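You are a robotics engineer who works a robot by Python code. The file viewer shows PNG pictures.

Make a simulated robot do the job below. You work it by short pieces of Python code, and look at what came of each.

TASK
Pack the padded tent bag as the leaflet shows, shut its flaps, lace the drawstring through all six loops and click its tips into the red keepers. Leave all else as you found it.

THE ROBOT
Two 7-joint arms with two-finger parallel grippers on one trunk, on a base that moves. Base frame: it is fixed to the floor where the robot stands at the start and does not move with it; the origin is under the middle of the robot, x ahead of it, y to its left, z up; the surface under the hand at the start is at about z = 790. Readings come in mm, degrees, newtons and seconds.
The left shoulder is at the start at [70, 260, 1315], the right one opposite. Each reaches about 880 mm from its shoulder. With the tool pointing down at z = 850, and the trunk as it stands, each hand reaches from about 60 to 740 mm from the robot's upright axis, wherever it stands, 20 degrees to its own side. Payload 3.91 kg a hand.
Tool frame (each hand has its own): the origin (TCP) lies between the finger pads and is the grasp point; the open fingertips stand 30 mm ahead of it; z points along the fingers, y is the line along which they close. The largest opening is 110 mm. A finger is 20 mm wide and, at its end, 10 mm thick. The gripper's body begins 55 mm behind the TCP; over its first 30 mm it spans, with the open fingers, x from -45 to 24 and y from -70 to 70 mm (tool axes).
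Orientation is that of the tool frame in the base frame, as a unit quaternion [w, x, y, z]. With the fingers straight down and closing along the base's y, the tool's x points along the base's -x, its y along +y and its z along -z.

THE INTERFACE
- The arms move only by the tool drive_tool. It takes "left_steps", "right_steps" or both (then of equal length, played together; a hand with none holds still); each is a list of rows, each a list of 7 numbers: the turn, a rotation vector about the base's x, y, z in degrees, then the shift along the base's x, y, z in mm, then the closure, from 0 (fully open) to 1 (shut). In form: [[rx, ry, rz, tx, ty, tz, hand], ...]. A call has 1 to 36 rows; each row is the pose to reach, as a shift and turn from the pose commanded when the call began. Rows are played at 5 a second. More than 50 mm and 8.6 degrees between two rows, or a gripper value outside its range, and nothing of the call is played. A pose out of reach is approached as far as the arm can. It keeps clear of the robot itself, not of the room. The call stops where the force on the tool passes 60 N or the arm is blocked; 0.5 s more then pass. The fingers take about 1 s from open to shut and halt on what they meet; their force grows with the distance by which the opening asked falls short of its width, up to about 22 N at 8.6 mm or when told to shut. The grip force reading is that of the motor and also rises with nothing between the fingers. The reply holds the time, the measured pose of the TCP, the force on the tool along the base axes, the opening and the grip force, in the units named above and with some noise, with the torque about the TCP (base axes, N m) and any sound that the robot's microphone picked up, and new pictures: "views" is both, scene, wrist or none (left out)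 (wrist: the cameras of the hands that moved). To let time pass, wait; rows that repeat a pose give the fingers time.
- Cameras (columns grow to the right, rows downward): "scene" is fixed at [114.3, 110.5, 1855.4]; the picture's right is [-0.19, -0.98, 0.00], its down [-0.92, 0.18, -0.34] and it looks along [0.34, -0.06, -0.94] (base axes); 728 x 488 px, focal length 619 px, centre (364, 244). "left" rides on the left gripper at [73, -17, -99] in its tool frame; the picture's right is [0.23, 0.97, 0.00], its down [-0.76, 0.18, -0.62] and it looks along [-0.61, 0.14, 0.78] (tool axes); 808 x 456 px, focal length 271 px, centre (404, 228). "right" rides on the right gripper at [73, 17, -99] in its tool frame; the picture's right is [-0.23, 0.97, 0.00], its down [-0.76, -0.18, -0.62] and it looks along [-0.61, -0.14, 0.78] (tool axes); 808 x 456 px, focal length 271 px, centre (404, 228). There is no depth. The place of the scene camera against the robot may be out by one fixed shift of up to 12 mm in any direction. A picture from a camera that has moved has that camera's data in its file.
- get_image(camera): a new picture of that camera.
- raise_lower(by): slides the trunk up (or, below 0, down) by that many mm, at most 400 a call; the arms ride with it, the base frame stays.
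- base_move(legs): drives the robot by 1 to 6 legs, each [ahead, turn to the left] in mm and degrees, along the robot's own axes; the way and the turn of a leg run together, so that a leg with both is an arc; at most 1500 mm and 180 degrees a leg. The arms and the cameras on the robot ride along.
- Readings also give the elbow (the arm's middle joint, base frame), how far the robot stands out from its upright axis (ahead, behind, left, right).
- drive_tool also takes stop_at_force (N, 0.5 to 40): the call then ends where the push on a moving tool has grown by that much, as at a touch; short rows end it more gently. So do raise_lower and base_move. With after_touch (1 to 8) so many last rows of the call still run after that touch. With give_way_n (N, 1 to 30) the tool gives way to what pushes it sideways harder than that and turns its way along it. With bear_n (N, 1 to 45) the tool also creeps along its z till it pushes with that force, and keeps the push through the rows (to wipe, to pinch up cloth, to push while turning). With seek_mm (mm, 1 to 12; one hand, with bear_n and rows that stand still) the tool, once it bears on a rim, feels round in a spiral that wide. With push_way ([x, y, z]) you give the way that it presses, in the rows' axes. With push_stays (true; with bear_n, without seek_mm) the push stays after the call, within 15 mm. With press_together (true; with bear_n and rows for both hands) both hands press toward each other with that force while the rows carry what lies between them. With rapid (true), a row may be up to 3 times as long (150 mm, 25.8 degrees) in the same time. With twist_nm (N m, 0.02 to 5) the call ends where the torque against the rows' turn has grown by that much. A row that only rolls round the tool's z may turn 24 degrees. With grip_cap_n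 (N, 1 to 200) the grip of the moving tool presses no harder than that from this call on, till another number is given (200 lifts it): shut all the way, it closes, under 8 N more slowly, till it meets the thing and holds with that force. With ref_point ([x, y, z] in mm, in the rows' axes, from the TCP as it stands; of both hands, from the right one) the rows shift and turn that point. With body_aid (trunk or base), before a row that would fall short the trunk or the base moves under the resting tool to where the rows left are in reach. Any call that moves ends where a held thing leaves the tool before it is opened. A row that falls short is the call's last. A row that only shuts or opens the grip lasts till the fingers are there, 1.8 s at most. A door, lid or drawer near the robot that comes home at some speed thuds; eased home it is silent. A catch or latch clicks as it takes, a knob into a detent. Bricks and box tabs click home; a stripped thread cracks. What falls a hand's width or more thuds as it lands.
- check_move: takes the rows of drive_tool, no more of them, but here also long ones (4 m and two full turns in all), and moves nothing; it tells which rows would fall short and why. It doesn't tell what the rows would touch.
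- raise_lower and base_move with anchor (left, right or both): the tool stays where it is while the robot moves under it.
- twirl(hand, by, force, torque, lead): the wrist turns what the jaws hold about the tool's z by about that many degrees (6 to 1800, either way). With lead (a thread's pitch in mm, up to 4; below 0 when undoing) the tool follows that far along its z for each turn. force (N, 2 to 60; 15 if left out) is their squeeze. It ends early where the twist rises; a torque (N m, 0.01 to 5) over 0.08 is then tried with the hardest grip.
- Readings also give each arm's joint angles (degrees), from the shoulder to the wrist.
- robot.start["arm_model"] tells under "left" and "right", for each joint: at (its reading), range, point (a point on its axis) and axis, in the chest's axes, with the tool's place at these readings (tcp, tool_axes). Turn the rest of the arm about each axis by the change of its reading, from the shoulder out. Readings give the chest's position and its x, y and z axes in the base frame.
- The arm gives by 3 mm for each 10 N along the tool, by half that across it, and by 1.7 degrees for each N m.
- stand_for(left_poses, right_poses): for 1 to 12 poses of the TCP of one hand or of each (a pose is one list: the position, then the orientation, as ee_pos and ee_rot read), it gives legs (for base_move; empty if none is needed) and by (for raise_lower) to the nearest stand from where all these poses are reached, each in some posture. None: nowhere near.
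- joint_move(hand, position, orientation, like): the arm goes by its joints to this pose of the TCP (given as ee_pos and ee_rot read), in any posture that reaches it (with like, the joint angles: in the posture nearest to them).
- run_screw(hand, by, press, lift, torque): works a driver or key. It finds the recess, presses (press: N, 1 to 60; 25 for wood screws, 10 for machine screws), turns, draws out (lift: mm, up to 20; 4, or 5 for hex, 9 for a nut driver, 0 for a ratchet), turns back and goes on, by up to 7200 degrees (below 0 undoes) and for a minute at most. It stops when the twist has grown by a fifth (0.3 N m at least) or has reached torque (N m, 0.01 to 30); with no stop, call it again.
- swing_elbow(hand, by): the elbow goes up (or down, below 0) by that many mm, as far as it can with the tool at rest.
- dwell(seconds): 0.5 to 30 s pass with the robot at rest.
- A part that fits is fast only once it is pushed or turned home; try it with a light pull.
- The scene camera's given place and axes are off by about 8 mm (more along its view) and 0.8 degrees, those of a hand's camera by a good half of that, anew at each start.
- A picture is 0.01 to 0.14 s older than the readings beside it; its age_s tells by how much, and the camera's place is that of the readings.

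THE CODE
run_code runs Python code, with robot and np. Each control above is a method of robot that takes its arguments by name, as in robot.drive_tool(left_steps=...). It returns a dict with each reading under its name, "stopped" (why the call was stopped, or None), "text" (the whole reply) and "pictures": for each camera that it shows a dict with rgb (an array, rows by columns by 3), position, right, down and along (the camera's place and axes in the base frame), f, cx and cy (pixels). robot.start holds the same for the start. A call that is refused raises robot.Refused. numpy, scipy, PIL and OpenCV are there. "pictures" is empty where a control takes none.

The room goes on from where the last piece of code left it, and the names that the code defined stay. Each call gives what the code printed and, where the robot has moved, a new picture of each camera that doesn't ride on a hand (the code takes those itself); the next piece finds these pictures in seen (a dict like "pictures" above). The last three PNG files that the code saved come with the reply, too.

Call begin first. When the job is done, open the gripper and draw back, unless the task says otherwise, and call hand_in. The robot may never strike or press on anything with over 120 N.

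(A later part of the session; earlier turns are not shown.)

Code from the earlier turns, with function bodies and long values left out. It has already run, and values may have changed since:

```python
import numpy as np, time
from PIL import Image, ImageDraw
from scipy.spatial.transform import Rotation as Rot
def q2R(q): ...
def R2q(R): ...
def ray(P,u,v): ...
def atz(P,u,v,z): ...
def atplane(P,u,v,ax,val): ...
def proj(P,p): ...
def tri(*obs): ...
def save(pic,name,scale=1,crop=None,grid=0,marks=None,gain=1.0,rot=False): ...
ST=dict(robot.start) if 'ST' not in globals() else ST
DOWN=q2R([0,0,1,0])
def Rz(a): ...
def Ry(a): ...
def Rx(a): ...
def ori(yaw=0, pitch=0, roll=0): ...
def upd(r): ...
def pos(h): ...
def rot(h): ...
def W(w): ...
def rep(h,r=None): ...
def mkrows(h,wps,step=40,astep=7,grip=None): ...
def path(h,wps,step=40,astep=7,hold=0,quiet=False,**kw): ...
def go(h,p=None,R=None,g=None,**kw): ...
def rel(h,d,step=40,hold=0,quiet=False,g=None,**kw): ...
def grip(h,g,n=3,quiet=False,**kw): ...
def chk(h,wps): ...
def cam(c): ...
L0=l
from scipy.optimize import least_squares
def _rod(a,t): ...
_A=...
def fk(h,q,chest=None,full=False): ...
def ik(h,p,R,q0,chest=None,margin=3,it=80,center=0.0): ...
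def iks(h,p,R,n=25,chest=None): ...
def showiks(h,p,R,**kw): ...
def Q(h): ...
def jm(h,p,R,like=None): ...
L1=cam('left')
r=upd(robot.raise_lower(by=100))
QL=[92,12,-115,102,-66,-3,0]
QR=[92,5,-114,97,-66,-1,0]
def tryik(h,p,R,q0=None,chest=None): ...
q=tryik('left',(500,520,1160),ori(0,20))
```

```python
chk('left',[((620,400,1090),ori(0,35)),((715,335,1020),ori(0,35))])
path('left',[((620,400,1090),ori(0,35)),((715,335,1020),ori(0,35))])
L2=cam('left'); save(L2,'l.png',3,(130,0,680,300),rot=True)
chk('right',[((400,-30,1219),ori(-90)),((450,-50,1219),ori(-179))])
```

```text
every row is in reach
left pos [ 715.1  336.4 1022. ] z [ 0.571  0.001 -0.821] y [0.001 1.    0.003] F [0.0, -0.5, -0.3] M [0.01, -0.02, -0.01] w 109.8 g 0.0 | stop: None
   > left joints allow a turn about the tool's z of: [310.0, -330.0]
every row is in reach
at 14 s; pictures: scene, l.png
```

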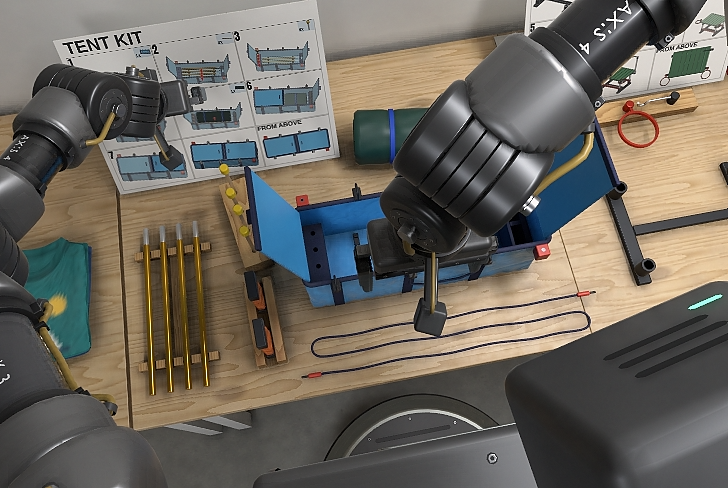

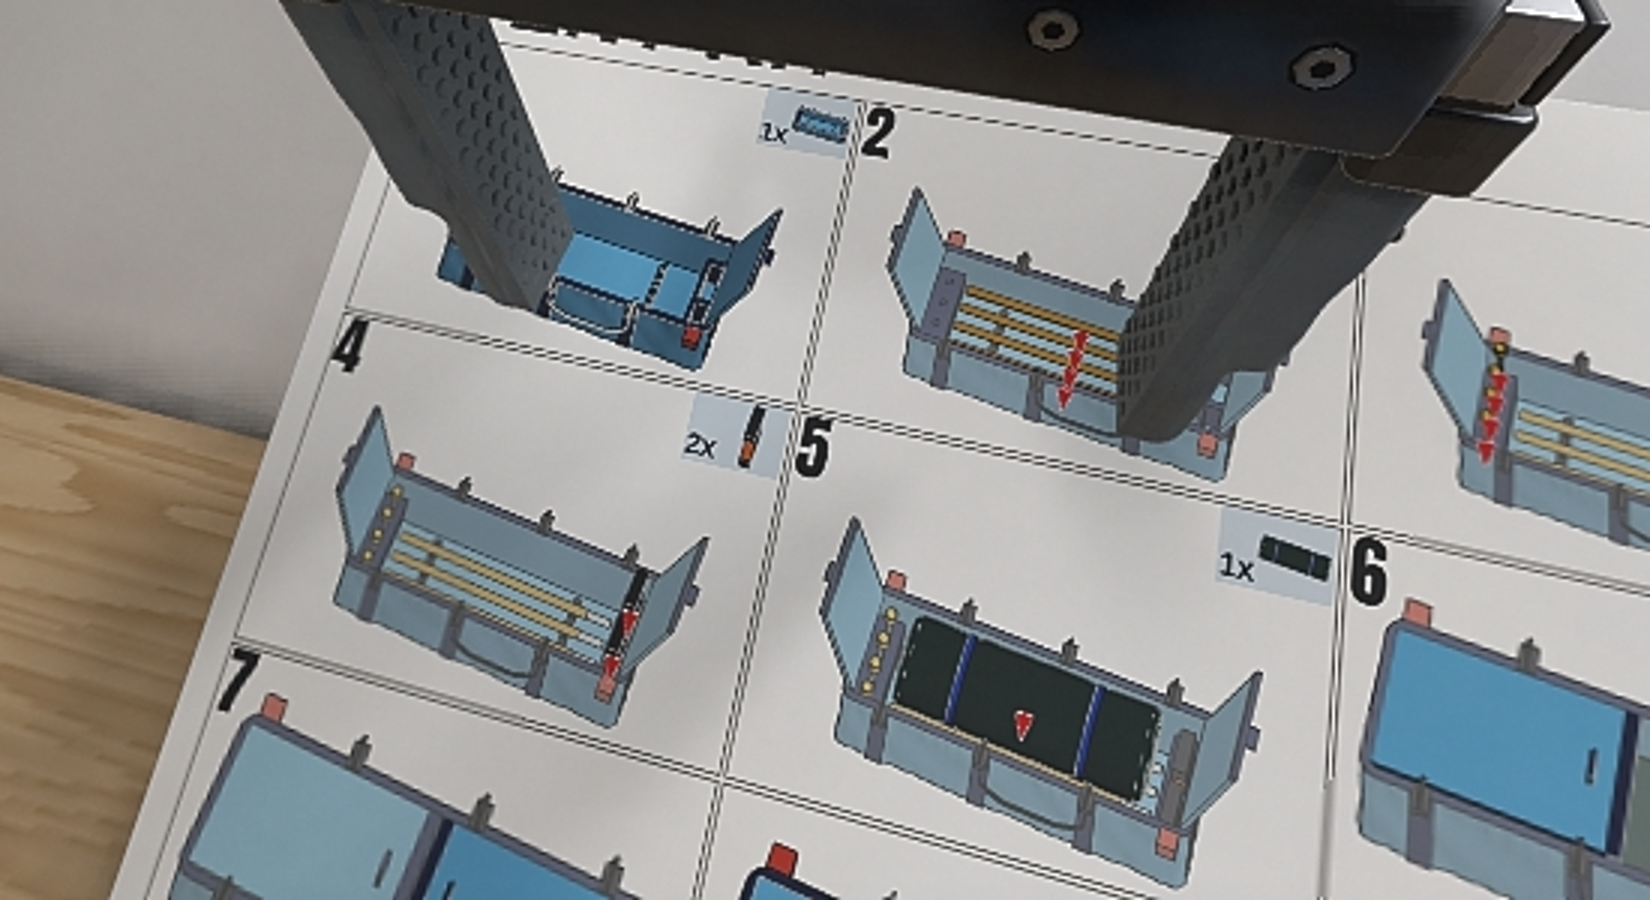

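```python
go('left',(730,270,1040),ori(-25,35))
L3=cam('left'); save(L3,'l.png',3,(130,0,680,300),rot=True)
path('right',[((400,-30,1219),ori(-90))])
R1=cam('right'); 
path('right',[((450,-50,1219),ori(-179.9))])
R2=cam('right'); save(R1,'r1.png',2,(0,0,808,330)); save(R2,'r2.png',2,(0,0,808,330))
```

```text
left pos [ 731.9  269.6 1038.1] z [ 0.523 -0.241 -0.818] y [0.426 0.905 0.006] F [-0.5, 0.5, 0.0] M [-0.01, -0.04, 0.0] w 109.8 g 0.0 | stop: None
   > left joints allow a turn about the tool's z of: [290.0, -350.0]
right pos [ 399.9  -29.4 1218.8] z [ 0.    -0.003 -1.   ] y [1. 0. 0.] F [0.0, 0.1, -0.3] M [-0.03, -0.02, -0.02] w 109.9 g 0.1 | stop: None
   > right joints allow a turn about the tool's z of: [240.0, -110.0]
right pos [ 449.7  -48.7 1219. ] z [-0.002 -0.004 -1.   ] y [ 0.002 -1.     0.004] F [0.0, 0.6, 0.2] M [0.0, 0.03, 0.04] w 109.9 g 0.1 | stop: None
   > right joints allow a turn about the tool's z of: [160.0, -190.0]
at 21 s; pictures: scene, l.png, r1.png, r2.png
```

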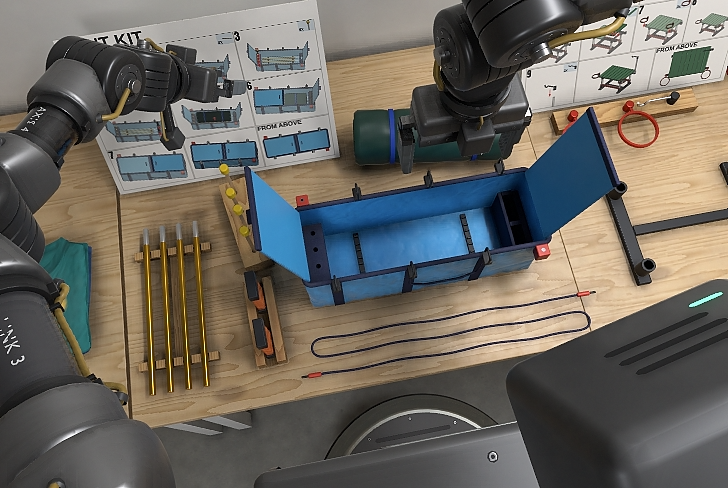

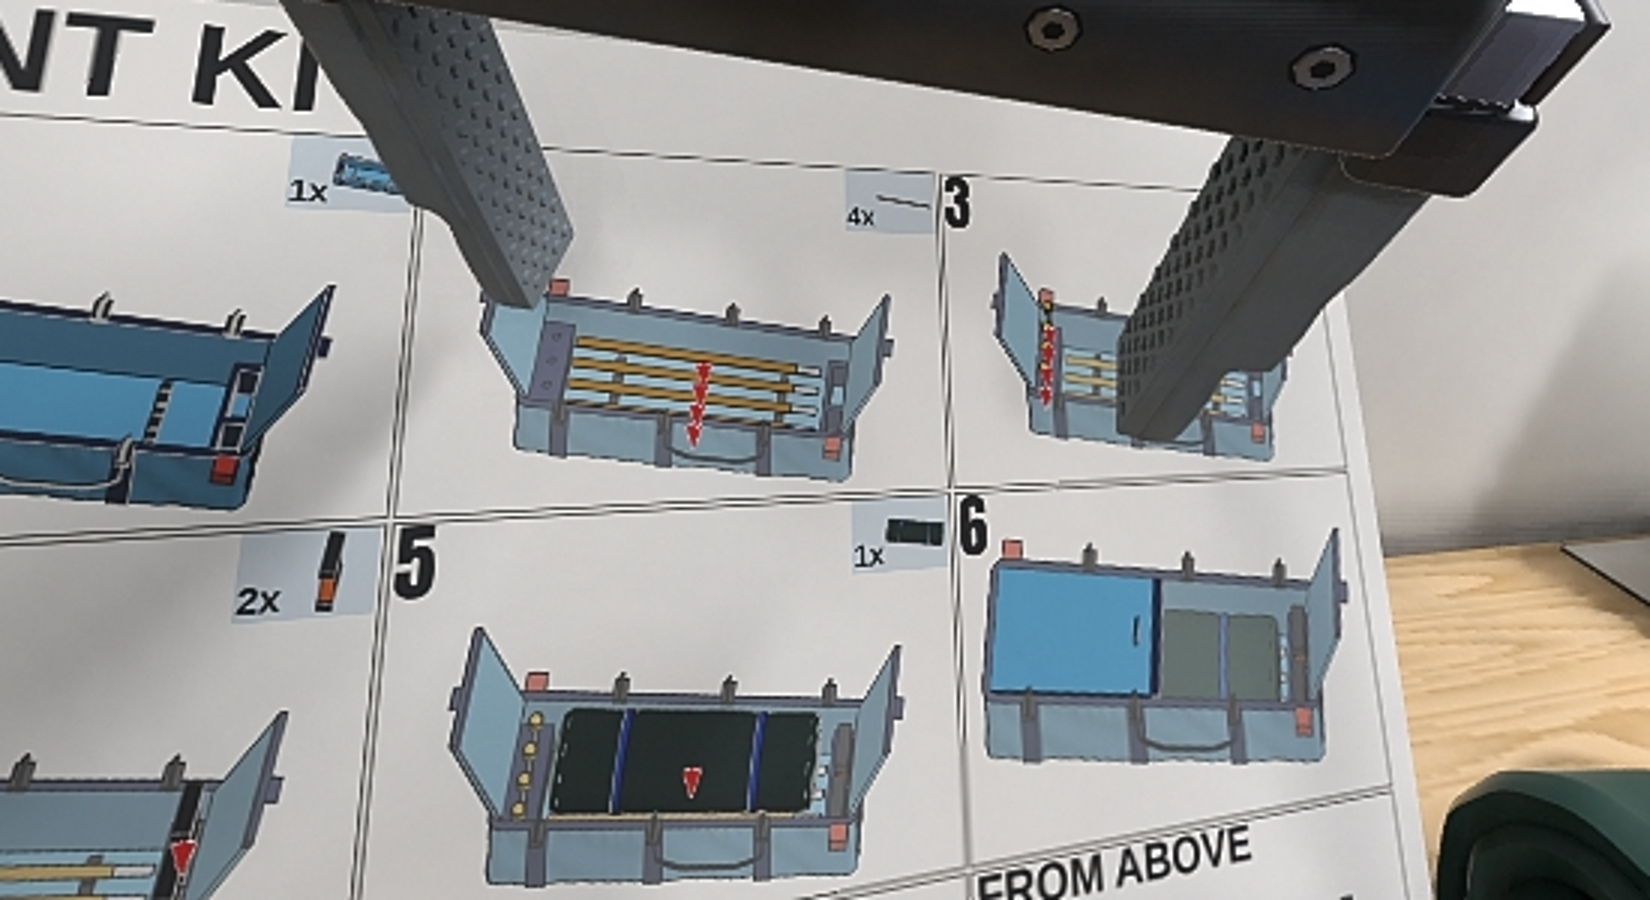

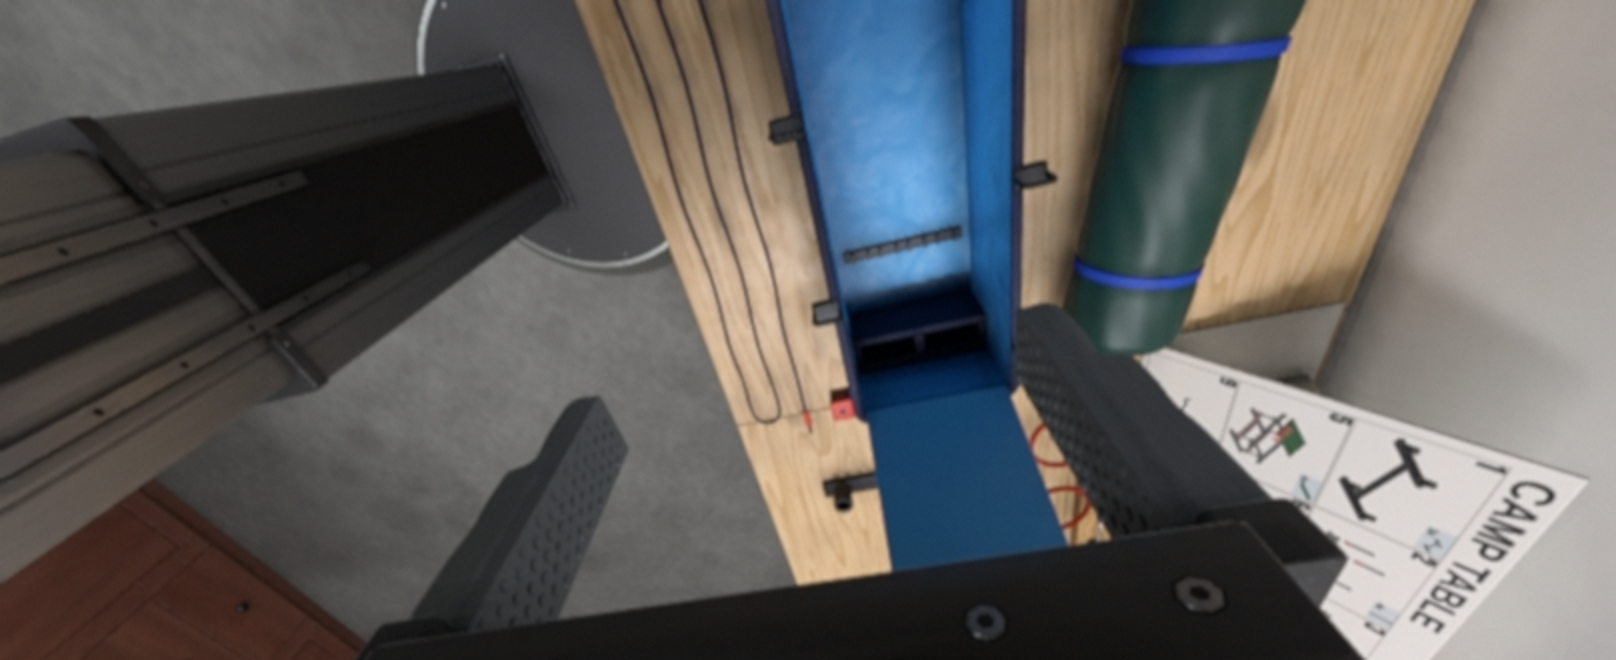

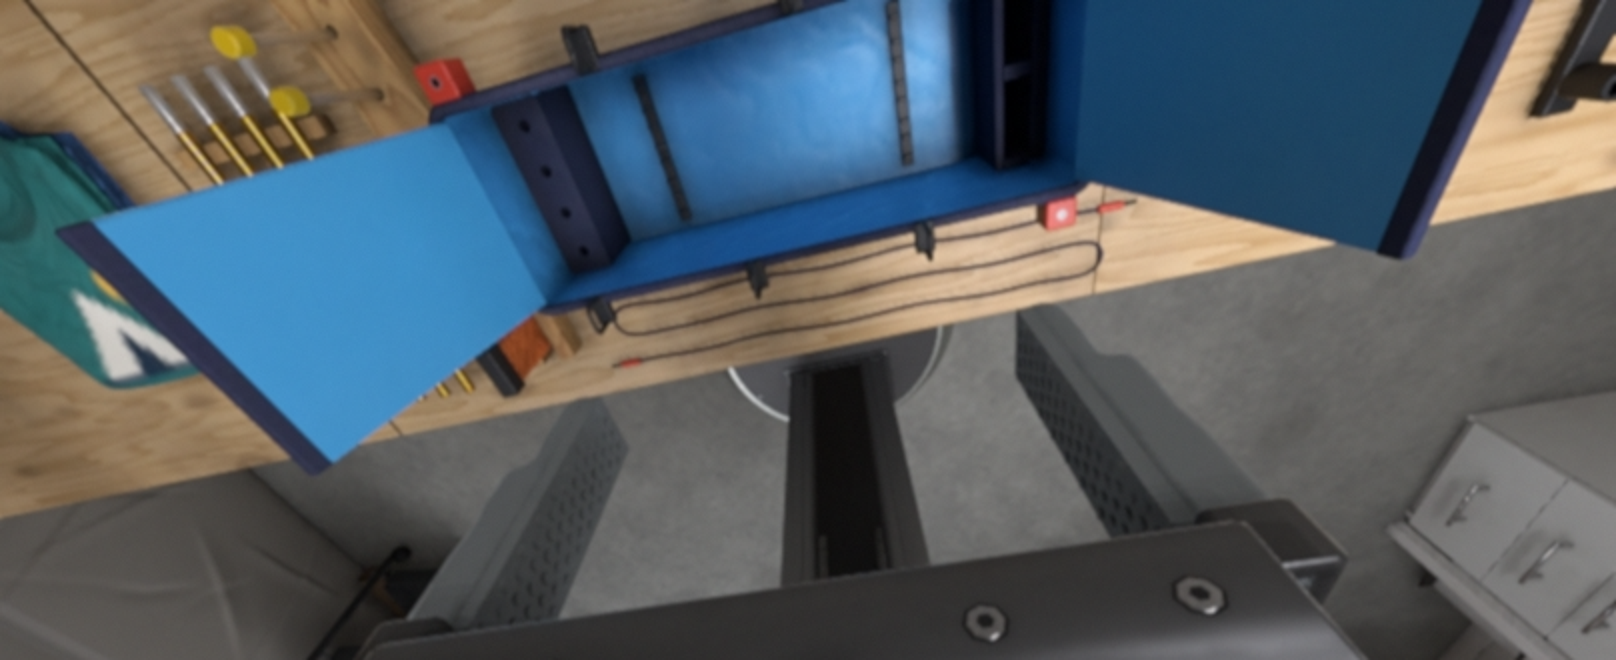

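```python
S1=seen['scene']
go('right',(450,-420,1225),ori(180))
path('left',[((650,400,1100),ori(0,20)),((480,420,1080),ori(0,0))])
LV=[]
def snap(h,lst,wait=True):
    if wait: upd(robot.dwell(seconds=0.5))
    P=cam(h); lst.append(P); return P
snap('left',LV)
for p,R in [((480,420,1020),ori(45)),((470,420,1000),ori(90)),((470,430,1000),ori(135)),((470,420,1020),ori(179)),((420,400,980),ori(179,15))]:
    go('left',p,R,quiet=True); snap('left',LV)
print(Q('left'))
def mosaic(ps,name,cols=2,crop=(0,0,808,330),scale=1):
    ims=[save(p,None,scale,crop) for p in ps]; w,h=ims[0].size
    M=Image.new('RGB',(w*cols,h*((len(ims)+cols-1)//cols)))
    for i,im in enumerate(ims): M.paste(im,((i%cols)*w,(i//cols)*h))
    M.save(name)
mosaic(LV,'m.png')
```

```text
right pos [ 450.3 -420.6 1227.3] z [-0.     0.002 -1.   ] y [ 0.004 -1.    -0.002] F [-0.9, 0.2, -0.4] M [0.0, 0.05, 0.03] w 109.9 g 0.0 | stop: None
   > right joints allow a turn about the tool's z of: [210.0, -130.0]
left pos [ 479.4  419.3 1081.3] z [ 0.006 -0.006 -1.   ] y [-0.006  1.    -0.006] F [-0.3, -0.5, 0.3] M [-0.02, 0.0, 0.03] w 109.8 g 0.1 | stop: None
   > left joints allow a turn about the tool's z of: [310.0, -40.0]
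[ 61.9  54.5 -73.8  91.9 -83.2 -16.  172.9]
at 34 s; pictures: scene, m.png
```

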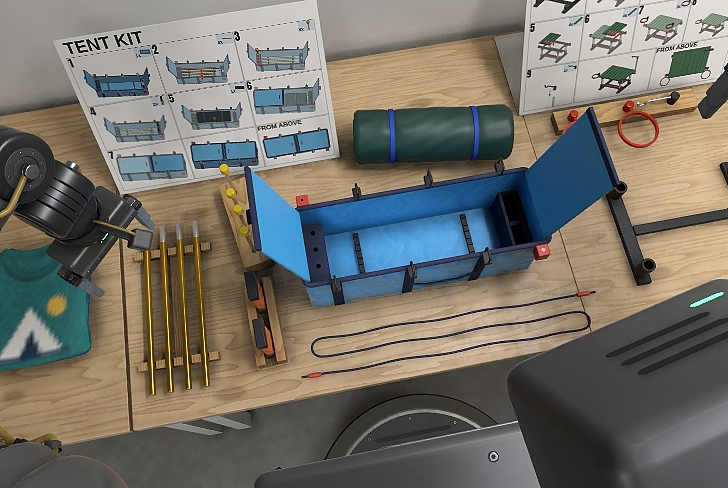

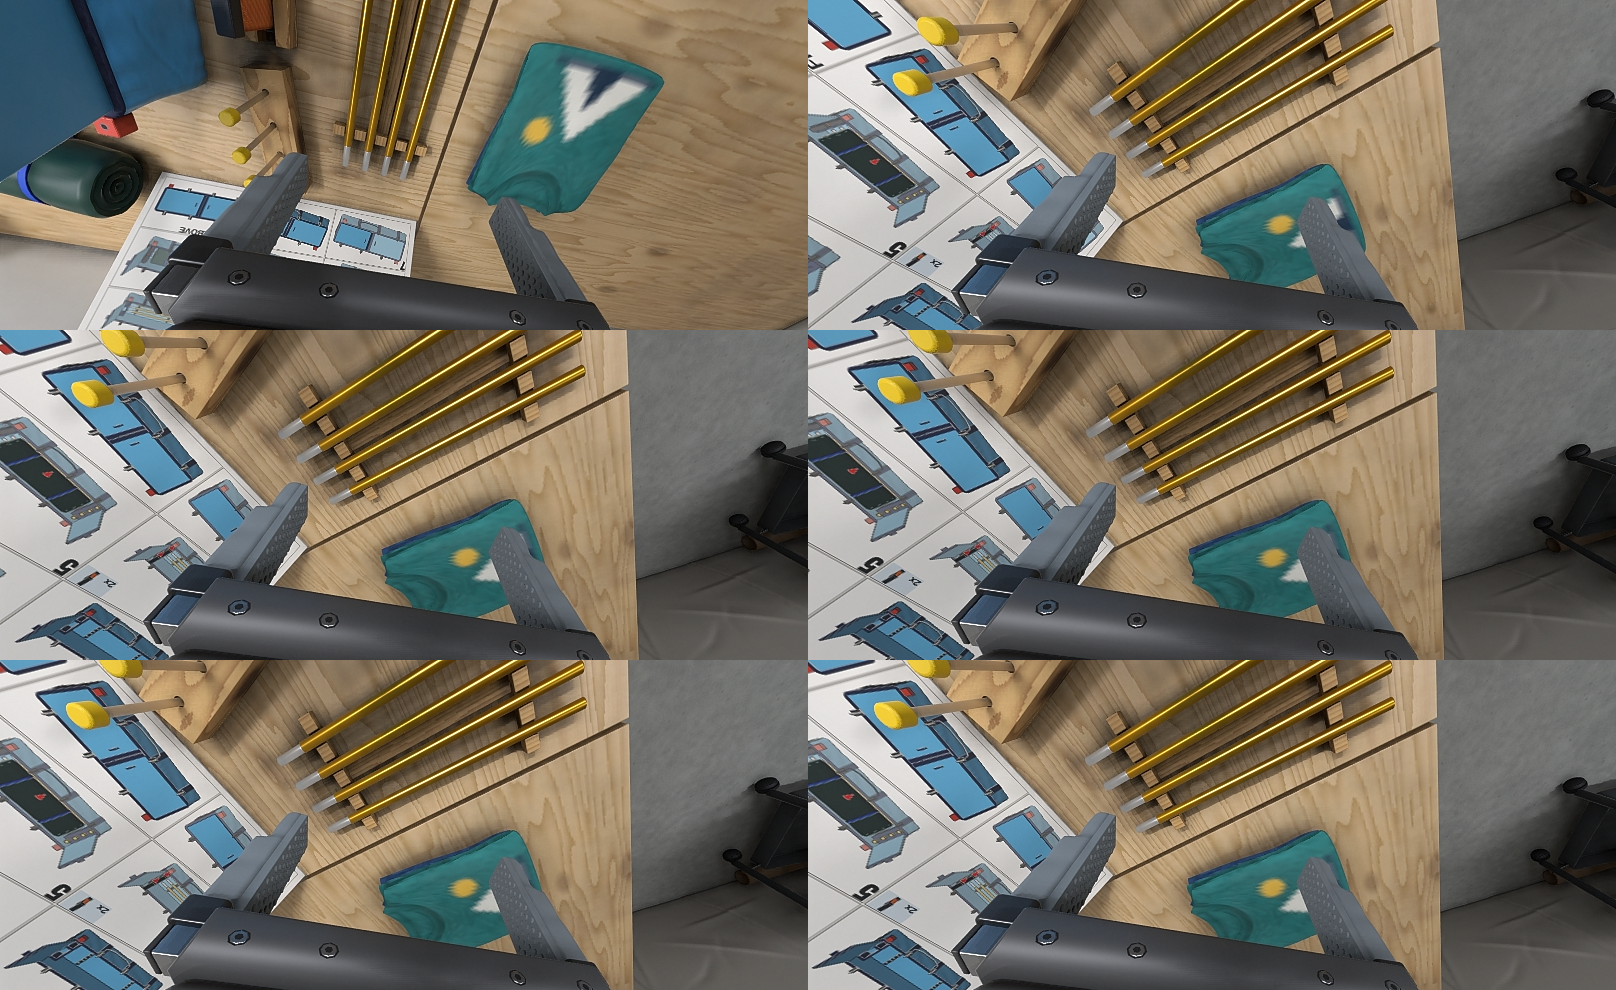

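```python
rep('left')
for P in LV: print(P['tcp'],np.round(P['R'].as_matrix()[:,2],2),np.round(P['R'].as_matrix()[:,0],2))
_path=path
class Short(Exception): pass
def path(h,wps,check=True,**kw):
    if check:
        rows,g=mkrows(h,wps,1000,60)
        t=robot.check_move(**{h+'_steps':rows})['text']
        if 'every row is in reach' not in t: raise Short(t)
    r=_path(h,wps,**kw)
    if 'short' in r['text'] and kw.get('quiet'): rep(h,r)
    return r
LV=LV[:3]
for p,R in [((470,430,1040),ori(0)),((470,420,1020),ori(-45)),((440,430,1000),ori(-90)),((450,420,1000),ori(-135)),((470,420,1020),ori(180)),((450,420,980),ori(180,-15))]:
    go('left',p,R,quiet=True); snap('left',LV)
print(Q('left'))
mosaic(LV[3:],'m.png')
```

```text
left pos [ 481.5  421.6 1016. ] z [ 0.002 -0.004 -1.   ] y [-0.752  0.659 -0.004] F [0.7, -0.1, 0.0] M [0.0, 0.03, 0.0] w 109.8 g 0.0 | stop: None
[ 479.4  419.2 1081.7] [ 0. -0. -1.] [-1. -0. -0.]
[ 480.2  419.5 1019.5] [-0. -0. -1.] [-0.71 -0.7   0.  ]
[ 480.3  421.7 1017.5] [ 0. -0. -1.] [-0.67 -0.74  0.  ]
[ 481.2  421.4 1017. ] [-0. -0. -1.] [-0.67 -0.75  0.  ]
[ 481.5  421.5 1016. ] [ 0. -0. -1.] [-0.66 -0.75  0.  ]
[ 481.5  421.6 1016. ] [ 0. -0. -1.] [-0.66 -0.75  0.  ]
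[  78.3   62.3 -116.   108.3  -44.1  -25.4  -52. ]
at 47 s; pictures: scene, m.png
```

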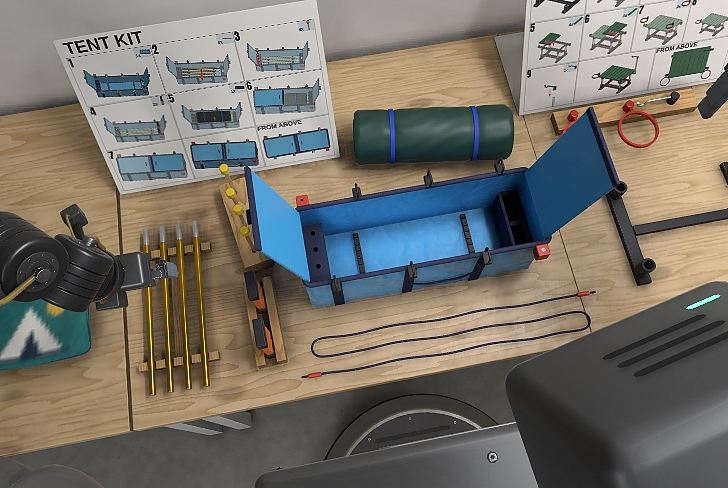

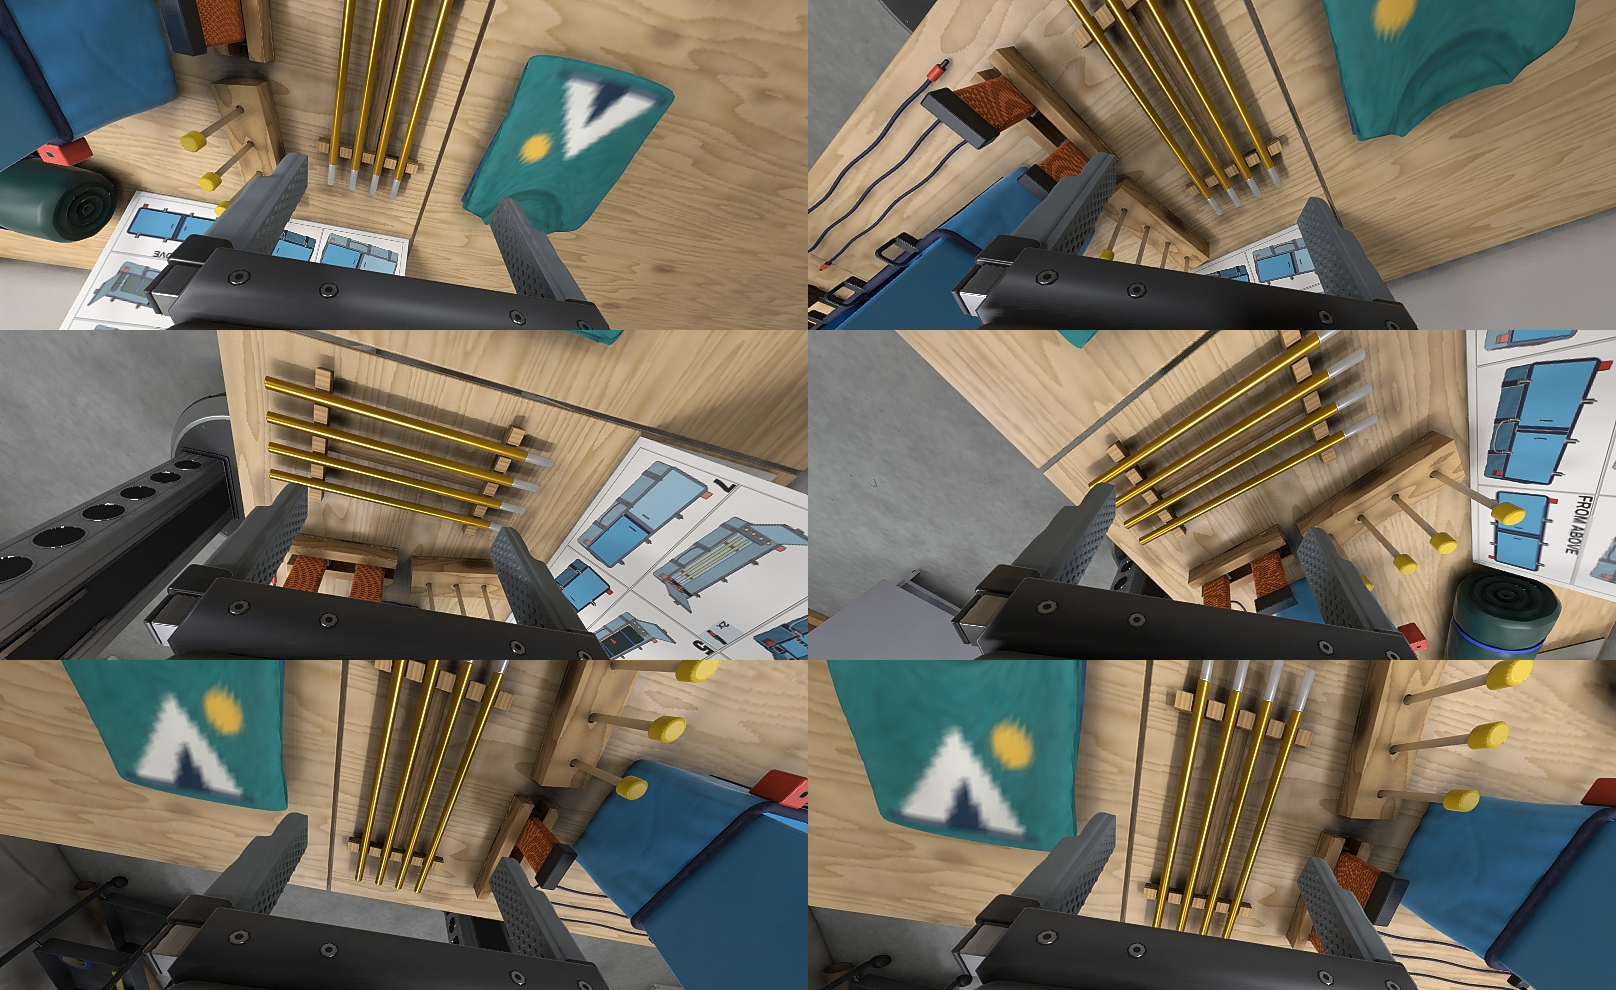

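```python
import cv2
def handmask(h):
    m=np.full((456,808),255,np.uint8)
    pts=np.array([(100,456),(175,305),(140,300),(175,230),(215,225),(245,165),(312,145),(315,205),(280,245),(500,275),(485,190),(525,190),(560,230),(590,285),(640,380),(740,456)],np.int32)
    if h=='right': pts[:,0]=807-pts[:,0]
    cv2.fillPoly(m,[pts],0); return m
sift=cv2.SIFT_create(nfeatures=6000,contrastThreshold=0.015)
def feats(P,h):
    g=cv2.cvtColor(P['rgb'],cv2.COLOR_RGB2GRAY); m=handmask(h) if h!='scene' else np.full(g.shape,255,np.uint8)
    # virtual downward camera -> undo most of the perspective
    Rc=np.array([P['right'],P['down'],P['along']]); K=np.array([[P['f'],0,P['cx']-0.5],[0,P['f'],P['cy']-0.5],[0,0,1]])
    z0=800; s=1.6
    o=np.array(P['position']); A=np.array([[1/s,0,200-o[0]],[0,1/s,-500-o[1]],[0,0,z0-o[2]]])
    H=K@Rc@A; size=(int(750*s),int(1250*s))
    w=cv2.warpPerspective(g,H,size,flags=cv2.INTER_CUBIC|cv2.WARP_INVERSE_MAP); wm=cv2.warpPerspective(m,H,size,flags=cv2.INTER_NEAREST|cv2.WARP_INVERSE_MAP)
    yy,xx=np.mgrid[:size[1],:size[0]]; dep=H[2,0]*xx+H[2,1]*yy+H[2,2]; wm[dep<50]=0
    wm=cv2.erode(wm,np.ones((15,15),np.uint8))
    kp,de=sift.detectAndCompute(w,wm)
    xy=np.array([k.pt for k in kp]); uv=(H@np.c_[xy,np.ones(len(xy))].T).T; uv=uv[:,:2]/uv[:,2:]+0.5
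    return uv,de
def rays(P,uv):
    d=P['along'][None]+np.outer((uv[:,0]-P['cx'])/P['f'],P['right'])+np.outer((uv[:,1]-P['cy'])/P['f'],P['down'])
    return d/np.linalg.norm(d,axis=1)[:,None]
def pairdist(o1,d1,o2,d2):
    n=np.cross(d1,d2); nn=np.linalg.norm(n,axis=1); dist=(n@(o2-o1))/nn
    t1=np.einsum('ij,ij->i',np.cross(o2-o1,d2),n)/nn**2
    return dist,o1+d1*t1[:,None],t1
def matches(VS,HS,tol=10):
    F=[feats(P,h) for P,h in zip(VS,HS)]; bf=cv2.BFMatcher(); out=[]
    for i in range(len(VS)):
        for j in range(i+1,len(VS)):
            if np.linalg.norm(VS[i]['position']-VS[j]['position'])<25: continue
            ms=[a for a,b in bf.knnMatch(F[i][1],F[j][1],k=2) if a.distance<0.75*b.distance]
            if not ms: continue
            a=F[i][0][[m.queryIdx for m in ms]]; b=F[j][0][[m.trainIdx for m in ms]]
            dist,X,t=pairdist(VS[i]['position'],rays(VS[i],a),VS[j]['position'],rays(VS[j],b))
            ok=(np.abs(dist)<tol)&(X[:,2]>750)&(X[:,2]<1000)&(t>60)
            if ok.sum()>=4: out.append((i,j,a[ok],b[ok],X[ok]))
    return out
VS=LV+[L0,L1,L2,L3]
L0['tcp']=np.array(robot.start['left_ee_pos']);L0['R']=q2R(robot.start['left_ee_rot'])
MT=matches(VS,['left']*len(VS))
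for i,j,a,b,X in MT: print(i,j,len(a),np.round(np.median(X[:,2])),end=' | ')
P=LV[0]; Rm=P['R'].as_matrix(); print(); print(Rm.T@(P['position']-P['tcp']),Rm.T@P['right'],Rm.T@P['down'],Rm.T@P['along'],P['f'])
```

```text
0 1 162 816.0 | 0 2 154 817.0 | 0 3 663 803.0 | 0 4 104 828.0 | 0 5 69 824.0 | 0 6 71 819.0 | 0 7 101 811.0 | 0 8 141 820.0 | 0 9 182 809.0 | 0 10 76 814.0 | 0 12 17 897.0 | 1 3 164 809.0 | 1 4 75 817.0 | 1 5 108 826.0 | 1 6 108 834.0 | 1 7 114 813.0 | 1 8 120 819.0 | 1 9 147 794.0 | 1 10 13 898.0 | 1 11 40 859.0 | 1 12 32 878.0 | 2 3 152 811.0 | 2 4 78 817.0 | 2 5 90 826.0 | 2 6 94 829.0 | 2 7 105 812.0 | 2 8 116 818.0 | 2 9 158 796.0 | 2 10 36 902.0 | 2 11 46 859.0 | 2 12 35 877.0 | 3 4 105 839.0 | 3 5 62 819.0 | 3 6 77 819.0 | 3 7 160 811.0 | 3 8 182 816.0 | 3 9 255 802.0 | 3 10 43 818.0 | 3 11 4 900.0 | 3 12 11 875.0 | 4 5 123 816.0 | 4 6 71 817.0 | 4 7 30 809.0 | 4 8 63 815.0 | 4 9 31 781.0 | 4 10 32 795.0 | 4 11 26 787.0 | 5 6 92 813.0 | 5 7 34 803.0 | 5 8 47 804.0 | 5 9 32 812.0 | 5 10 42 845.0 | 5 11 17 900.0 | 5 12 12 885.0 | 6 7 110 818.0 | 6 8 142 830.0 | 6 9 45 860.0 | 6 10 29 883.0 | 6 12 4 777.0 | 7 8 415 803.0 | 7 9 96 797.0 | 8 9 92 794.0 | 9 10 17 873.0 | 9 12 6 840.0 | 10 11 99 790.0 | 10 12 36 891.0 | 11 12 146 905.0 | 
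[ 74.36968778 -17.10117519 -99.51456851] [2.28410743e-01 9.73624814e-01 4.92964442e-04] [-0.76177146  0.17911042 -0.62264094] [-0.60630454  0.14173692  0.78252927] 271.1
at 47 s; pictures: none, as the robot has not moved
```

```python
def corr(P,c):
    Rc=np.array([P['right'],P['down'],P['along']]).T
    Rc=Rot.from_matrix(Rc).as_matrix()
    R2=Rc@Rot.from_rotvec(np.radians(c[3:6])).as_matrix()
    Q_=dict(P); Q_['position']=np.array(P['position'])+Rc@c[:3]; Q_['right'],Q_['down'],Q_['along']=R2.T
    if len(c)>6: Q_['f']=P['f']*(1+c[6]/100)
    Q_['raw']=P
    return Q_
def resid(VS,MT):
    out=[]
    for i,j,a,b,X in MT:
        d1=rays(VS[i],a);d2=rays(VS[j],b); o1=VS[i]['position'];o2=VS[j]['position']
        bl=(o2-o1)/np.linalg.norm(o2-o1); n1=np.cross(bl,d1); n2=np.cross(bl,d2)
        e=np.einsum('ij,ij->i',n1,d2)/np.sqrt((n1**2).sum(1)+(n2**2).sum(1))
        out.append(e*271/np.sqrt(max(1,len(a)/60)))
    return np.concatenate(out)
for n in (6,7):
    f=lambda c: resid([corr(P,c) for P in VS],MT)
    print('before',np.median(np.abs(f(np.zeros(n)))))
    s=least_squares(f,np.zeros(n),loss='cauchy',f_scale=0.5); print(np.round(s.x,2),np.median(np.abs(s.fun)), np.round(np.sqrt(np.diag(np.linalg.inv(s.jac.T@s.jac)))*0.5,2))
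    if n==6: cL=s.x
VC=[corr(P,cL) for P in VS]
zs=[]
for i,j,a,b,X in MT:
    if np.linalg.norm(VC[i]['position']-VC[j]['position'])<80: continue
    d,X2,t=pairdist(VC[i]['position'],rays(VC[i],a),VC[j]['position'],rays(VC[j],b)); zs+=list(X2[np.abs(d)<1.5,2])
print(np.histogram(zs,bins=np.arange(776,842,2)))
```

```text
before 0.6072145766622804
[ -0.76   0.97 -10.76  -0.08  -0.19  -0.03] 0.20394391384327137 [0.09 0.22 0.13 0.03 0.01 0.02]
before 0.6072145766622804
[-0.79  1.06 -9.56 -0.07 -0.19 -0.02 -0.4 ] 0.20243058201256628 [0.09 0.21 0.31 0.03 0.01 0.02 0.1 ]
(array([  2,   1,   2,   2,   2,   5,   7,  86, 272, 564, 500, 235, 121,
       101,  54,  50,  45,  55,  52,  31,  43,  41,  35,  41,  44,  54,
       133, 172,  90,  44,  42,  17]), array([776, 778, 780, 782, 784, 786, 788, 790, 792, 794, 796, 798, 800,
       802, 804, 806, 808, 810, 812, 814, 816, 818, 820, 822, 824, 826,
       828, 830, 832, 834, 836, 838, 840]))
at 47 s; pictures: none, as the robot has not moved
```

```python
def tool2base(P,t): return P['tcp']+P['R'].apply(t)
P=LV[5]
cs=[(x,y,30) for x in(-10,10) for y in(-65,-55,55,65)]
im1=save(P,None,6,(230,135,330,225),marks=[proj(corr(P,cL),tool2base(P,c))-0.5 for c in cs]); im2=save(P,None,6,(470,175,570,265),marks=[proj(corr(P,cL),tool2base(P,c))-0.5 for c in cs])
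im3=save(P,None,6,(230,135,330,225),marks=[proj(P,tool2base(P,c))-0.5 for c in cs]); im4=save(P,None,6,(470,175,570,265),marks=[proj(P,tool2base(P,c))-0.5 for c in cs])
def cat(ims,name,cols=2):
    w=max(i.width for i in ims);h=max(i.height for i in ims)
    M=Image.new('RGB',(w*cols,h*((len(ims)+cols-1)//cols)))
    for i,im in enumerate(ims): M.paste(im,((i%cols)*w,(i//cols)*h))
    M.save(name)
cat([im1,im2,im3,im4],'m.png')
for P in LV:
    Rm=P['R'].as_matrix(); print(np.round(Rm.T@(P['position']-P['tcp']),1),np.round(Rm.T@P['along'],3))
```

```text
[ 74.4 -17.1 -99.5] [-0.606  0.142  0.783]
[ 72.9 -15.8 -99.5] [-0.607  0.143  0.781]
[  75.6  -16.2 -100.9] [-0.608  0.144  0.781]
[ 73.9 -15.7 -99.9] [-0.607  0.141  0.782]
[  73.   -19.4 -101. ] [-0.606  0.143  0.782]
[  73.7  -18.2 -100. ] [-0.608  0.142  0.781]
[  72.1  -16.1 -100.3] [-0.607  0.143  0.781]
[ 72.8 -17.8 -99.5] [-0.607  0.142  0.782]
[  73.9  -16.3 -101.6] [-0.606  0.14   0.783]
at 47 s; pictures: m.png
```

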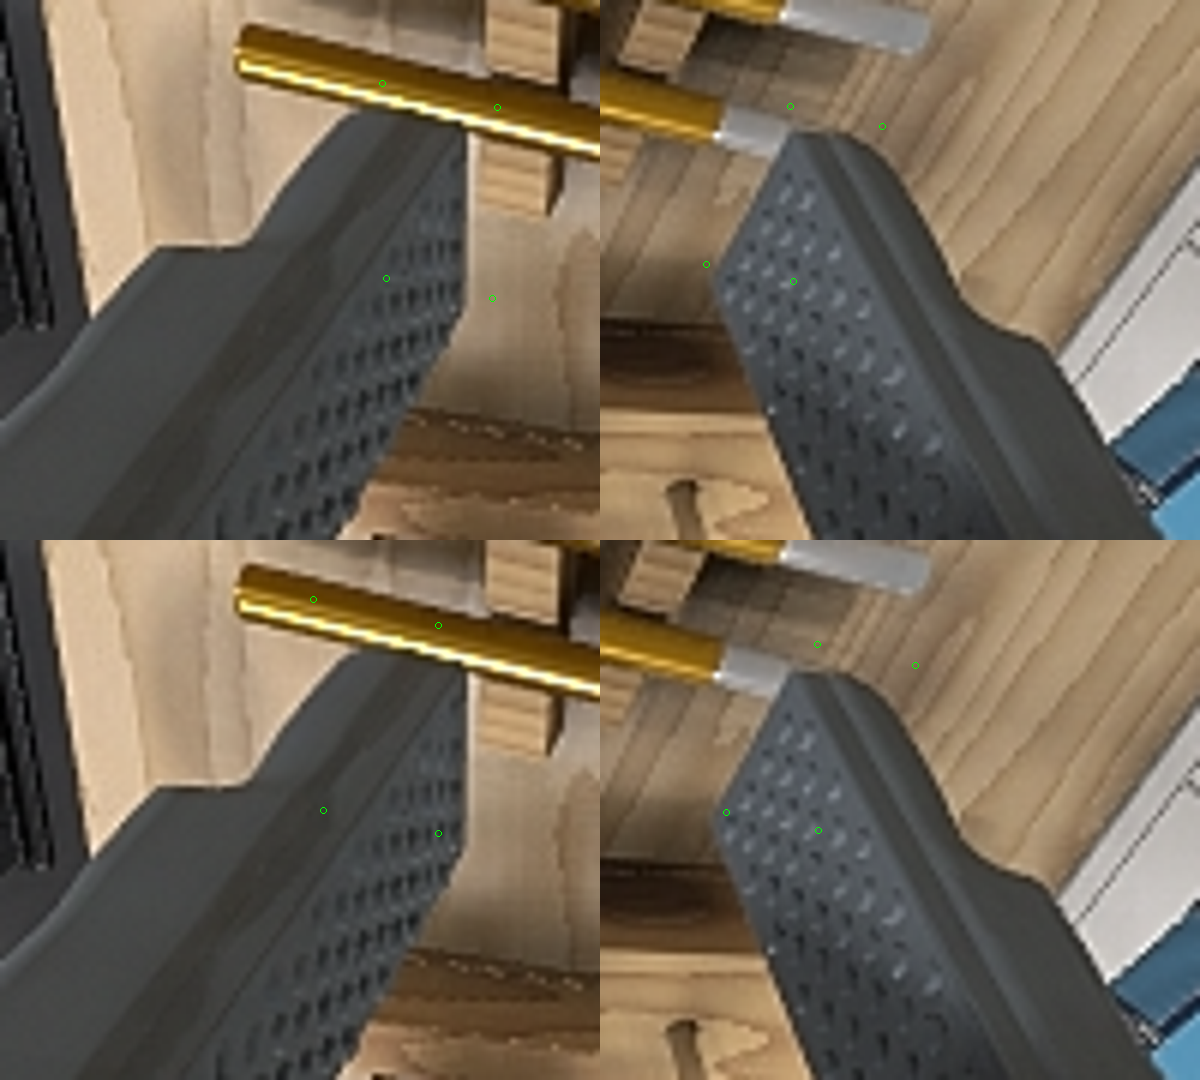

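```python
for i in range(6):
    r=upd(robot.dwell(seconds=0.5)); P=cam('left'); p,Rt=fk('left',Q('left'))
    Rc=np.array([P['right'],P['down'],P['along']]).T
    print(pos('left'),np.round(p,1),P['position'],np.round(Rt.T@(P['position']-pos('left')),1),ST['left_ee_rot'],P['along'],ST['chest position'])
```

```text
[450.1 420.3 979. ] [449.3 419.5 979.4] [ 495.4  437.1 1096.1] [  73.9  -16.3 -101.6] [0.003, 0.991, -0.001, 0.13] [-0.3844 -0.1436 -0.9119] [-0.3, -0.2, 1421.4]
[450.2 420.2 979. ] [450.1 419.5 980. ] [ 495.4  437.1 1096.1] [  74.   -16.4 -101.5] [0.003, 0.991, -0.001, 0.13] [-0.3844 -0.1436 -0.9119] [-0.3, -0.2, 1421.4]
[450.2 420.2 979. ] [450.1 419.5 980. ] [ 495.4  437.  1096.1] [  74.   -16.3 -101.5] [0.003, 0.991, -0.001, 0.13] [-0.3844 -0.1436 -0.9119] [-0.3, -0.2, 1421.4]
[450.2 420.2 979. ] [449.3 419.5 979.4] [ 495.4  437.1 1096.1] [  73.8  -16.4 -101.6] [0.003, 0.991, -0.001, 0.13] [-0.3844 -0.1436 -0.9119] [-0.3, -0.2, 1421.4]
[450.2 420.2 979. ] [449.3 419.5 979.4] [ 495.4  437.1 1096.1] [  73.8  -16.4 -101.6] [0.003, 0.991, -0.001, 0.13] [-0.3844 -0.1436 -0.9119] [-0.3, -0.2, 1421.4]
[450.2 420.2 979. ] [449.3 419.5 979.4] [ 495.4  437.1 1096.1] [  73.8  -16.4 -101.6] [0.003, 0.991, -0.001, 0.13] [-0.3844 -0.1436 -0.9119] [-0.3, -0.2, 1421.4]
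at 50 s; pictures: scene
```

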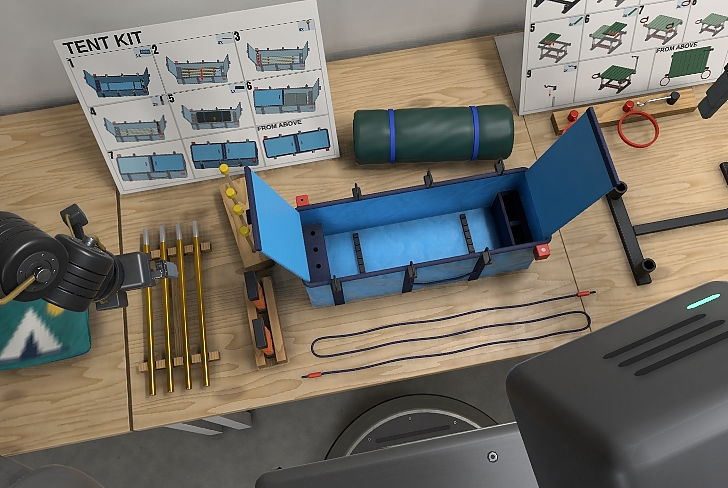

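```python
def fromtcp(P,off,w=1.0):
    Q_=dict(P); Q_['position']=w*(P['tcp']+P['R'].apply(off))+(1-w)*np.array(P['position']); return Q_
offL=np.array([73.4,-17.1,-99.4])
MT2=[m for m in MT if m[0]<9 and m[1]<9]
for w in (-1,-0.5,0,0.5,1):
    V2=[fromtcp(P,offL,w) for P in VS]
    f=lambda c: resid([corr(P,c) for P in V2],MT2)
    s=least_squares(f,np.zeros(6),loss='cauchy',f_scale=0.5); print(w,np.round(s.x,2),np.median(np.abs(s.fun)),s.cost)
for P in VS: print(P['tcp'],np.round(P['position']-(P['tcp']+P['R'].apply(offL)),1))
```

```text
-1 [ -0.37   3.54 -10.85   0.11  -0.47   0.31] 0.36197440321820157 471.8182806848664
-0.5 [-1.12  2.03 -9.84  0.03 -0.09 -0.16] 0.27391152699204124 378.8569712115775
0 [-1.72  0.76 -9.1  -0.03  0.22 -0.55] 0.1953992181332121 305.5622550283181
0.5 [-2.13 -0.25 -8.31 -0.05  0.45 -0.83] 0.1691541723029527 275.9608381480663
1 [-2.51 -1.35 -7.57 -0.07  0.63 -1.03] 0.2088802703039817 307.809420485836
[ 479.4  419.2 1081.7] [-1.  -0.   0.1]
[ 480.2  419.5 1019.5] [-0.5  1.3  0.1]
[ 480.3  421.7 1017.5] [-2.2 -1.   1.5]
[ 468.9  430.1 1039.4] [-0.5  1.4  0.5]
[ 470.5  421.3 1020.1] [-1.3 -1.9  1.6]
[ 440.5  429.6 1000.1] [-1.1  0.3  0.6]
[ 449.9  420.5 1000.3] [-0.2 -1.6  0.9]
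[ 469.4  419.3 1020.7] [-0.6  0.7  0.1]
[450.1 420.3 979. ] [-0.1 -0.8  2.2]
[ 378.7  506.7 1024.8] [-0.5  1.3  1. ]
[ 579.3  331.3 1048.7] [-0.  -0.7  1.4]
[ 715.1  336.4 1022. ] [ 1.1 -0.1  1.6]
[ 731.9  269.6 1038.1] [-1.   0.7  1.6]
at 50 s; pictures: none, as the robot has not moved
```

```python
path('left',[((450,420,1200),ori(180)),((450,150,1200),ori(180))],quiet=True)
BV=[]
snap('left',BV)
for p,R in [((470,-30,1200),ori(180)),((470,-40,1080),ori(180)),((465,-50,1060),ori(135)),((465,-50,1060),ori(92))]:
    go('left',p,R,quiet=True); snap('left',BV); print(Q('left'),ST['left_elbow'])
mosaic(BV,'m.png')
```

```text
[ 108.6   -5.4 -107.4   93.2  -69.9   17.5    8.9] [425.9, 192.8, 1531.4]
[  95.3   -8.9 -115.3   86.1  -64.4    7.     5.4] [440.5, 174.4, 1441.6]
[  98.3  -13.  -123.6   86.5  -54.6   10.2  -35.1] [431.8, 149.8, 1450.0]
[  96.6  -12.1 -121.2   85.9  -57.8    8.6  -79.1] [436.1, 160.6, 1443.3]
at 64 s; pictures: scene, m.png
```

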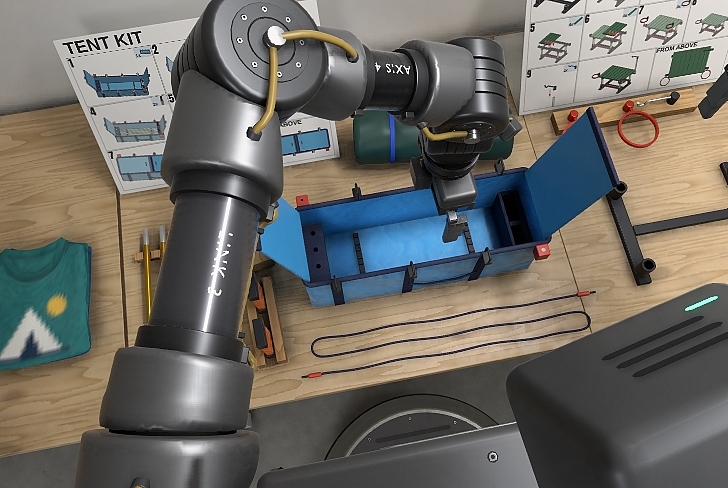

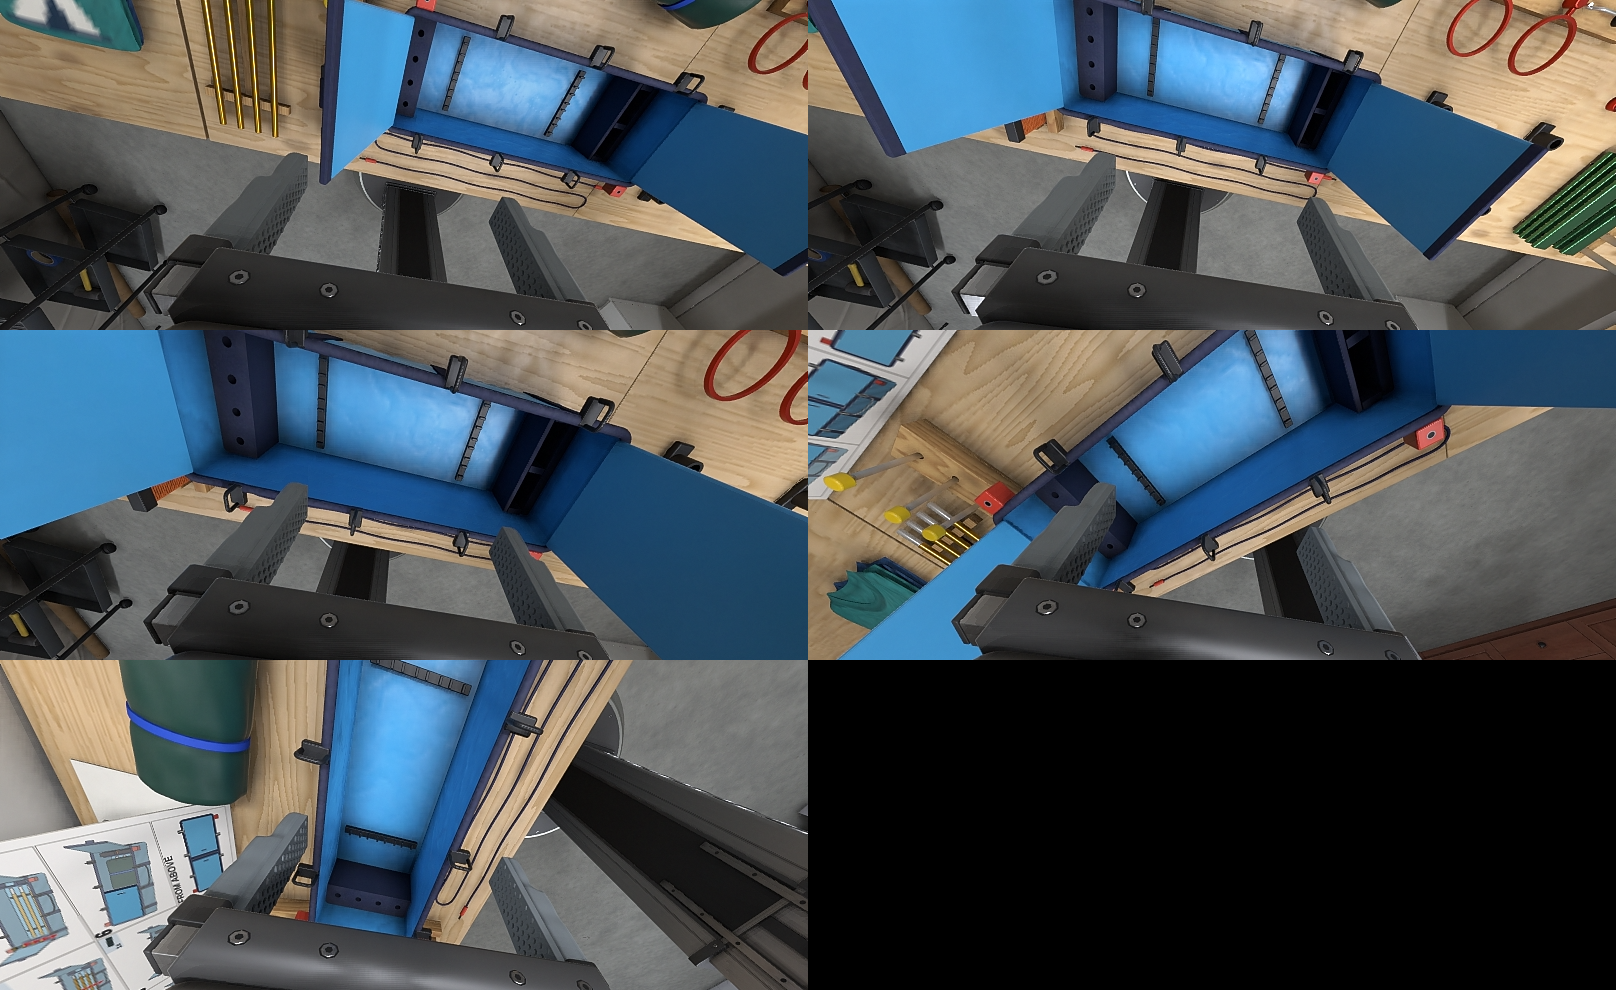

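```python
for p,R in [((460,0,985),ori(92)),((460,-120,985),ori(92)),((470,-60,1020),ori(180)),((475,-100,985),ori(-90)),((475,-40,985),ori(-90))]:
    go('left',p,R,quiet=True); snap('left',BV); print(Q('left'),ST['left_elbow'])
save(BV[5],'a.png',2,(0,0,808,330),grid=20,gain=1.4); save(BV[6],'b.png',2,(0,0,808,330),grid=20,gain=1.4); save(BV[8],'c.png',2,(0,0,808,330),grid=20,gain=1.4)
```

```text
[  88.7   -7.2 -127.2   86.7  -52.8    0.7  -83.3] [442.1, 186.4, 1392.8]
[  81.8  -23.4 -119.7   60.7  -63.1    5.9  -90.5] [399.5, 86.4, 1357.2]
[  82.   -11.1 -107.4   73.7  -72.7   -3.    -4.5] [433.0, 161.5, 1357.0]
[  73.6  -17.9 -101.5   55.8  -76.    -9.1   74. ] [405.5, 116.6, 1314.7]
[  76.6   -8.2 -105.4   71.8  -73.    -8.8   80.4] [431.4, 176.6, 1322.8]
at 77 s; pictures: scene, a.png, b.png, c.png
```

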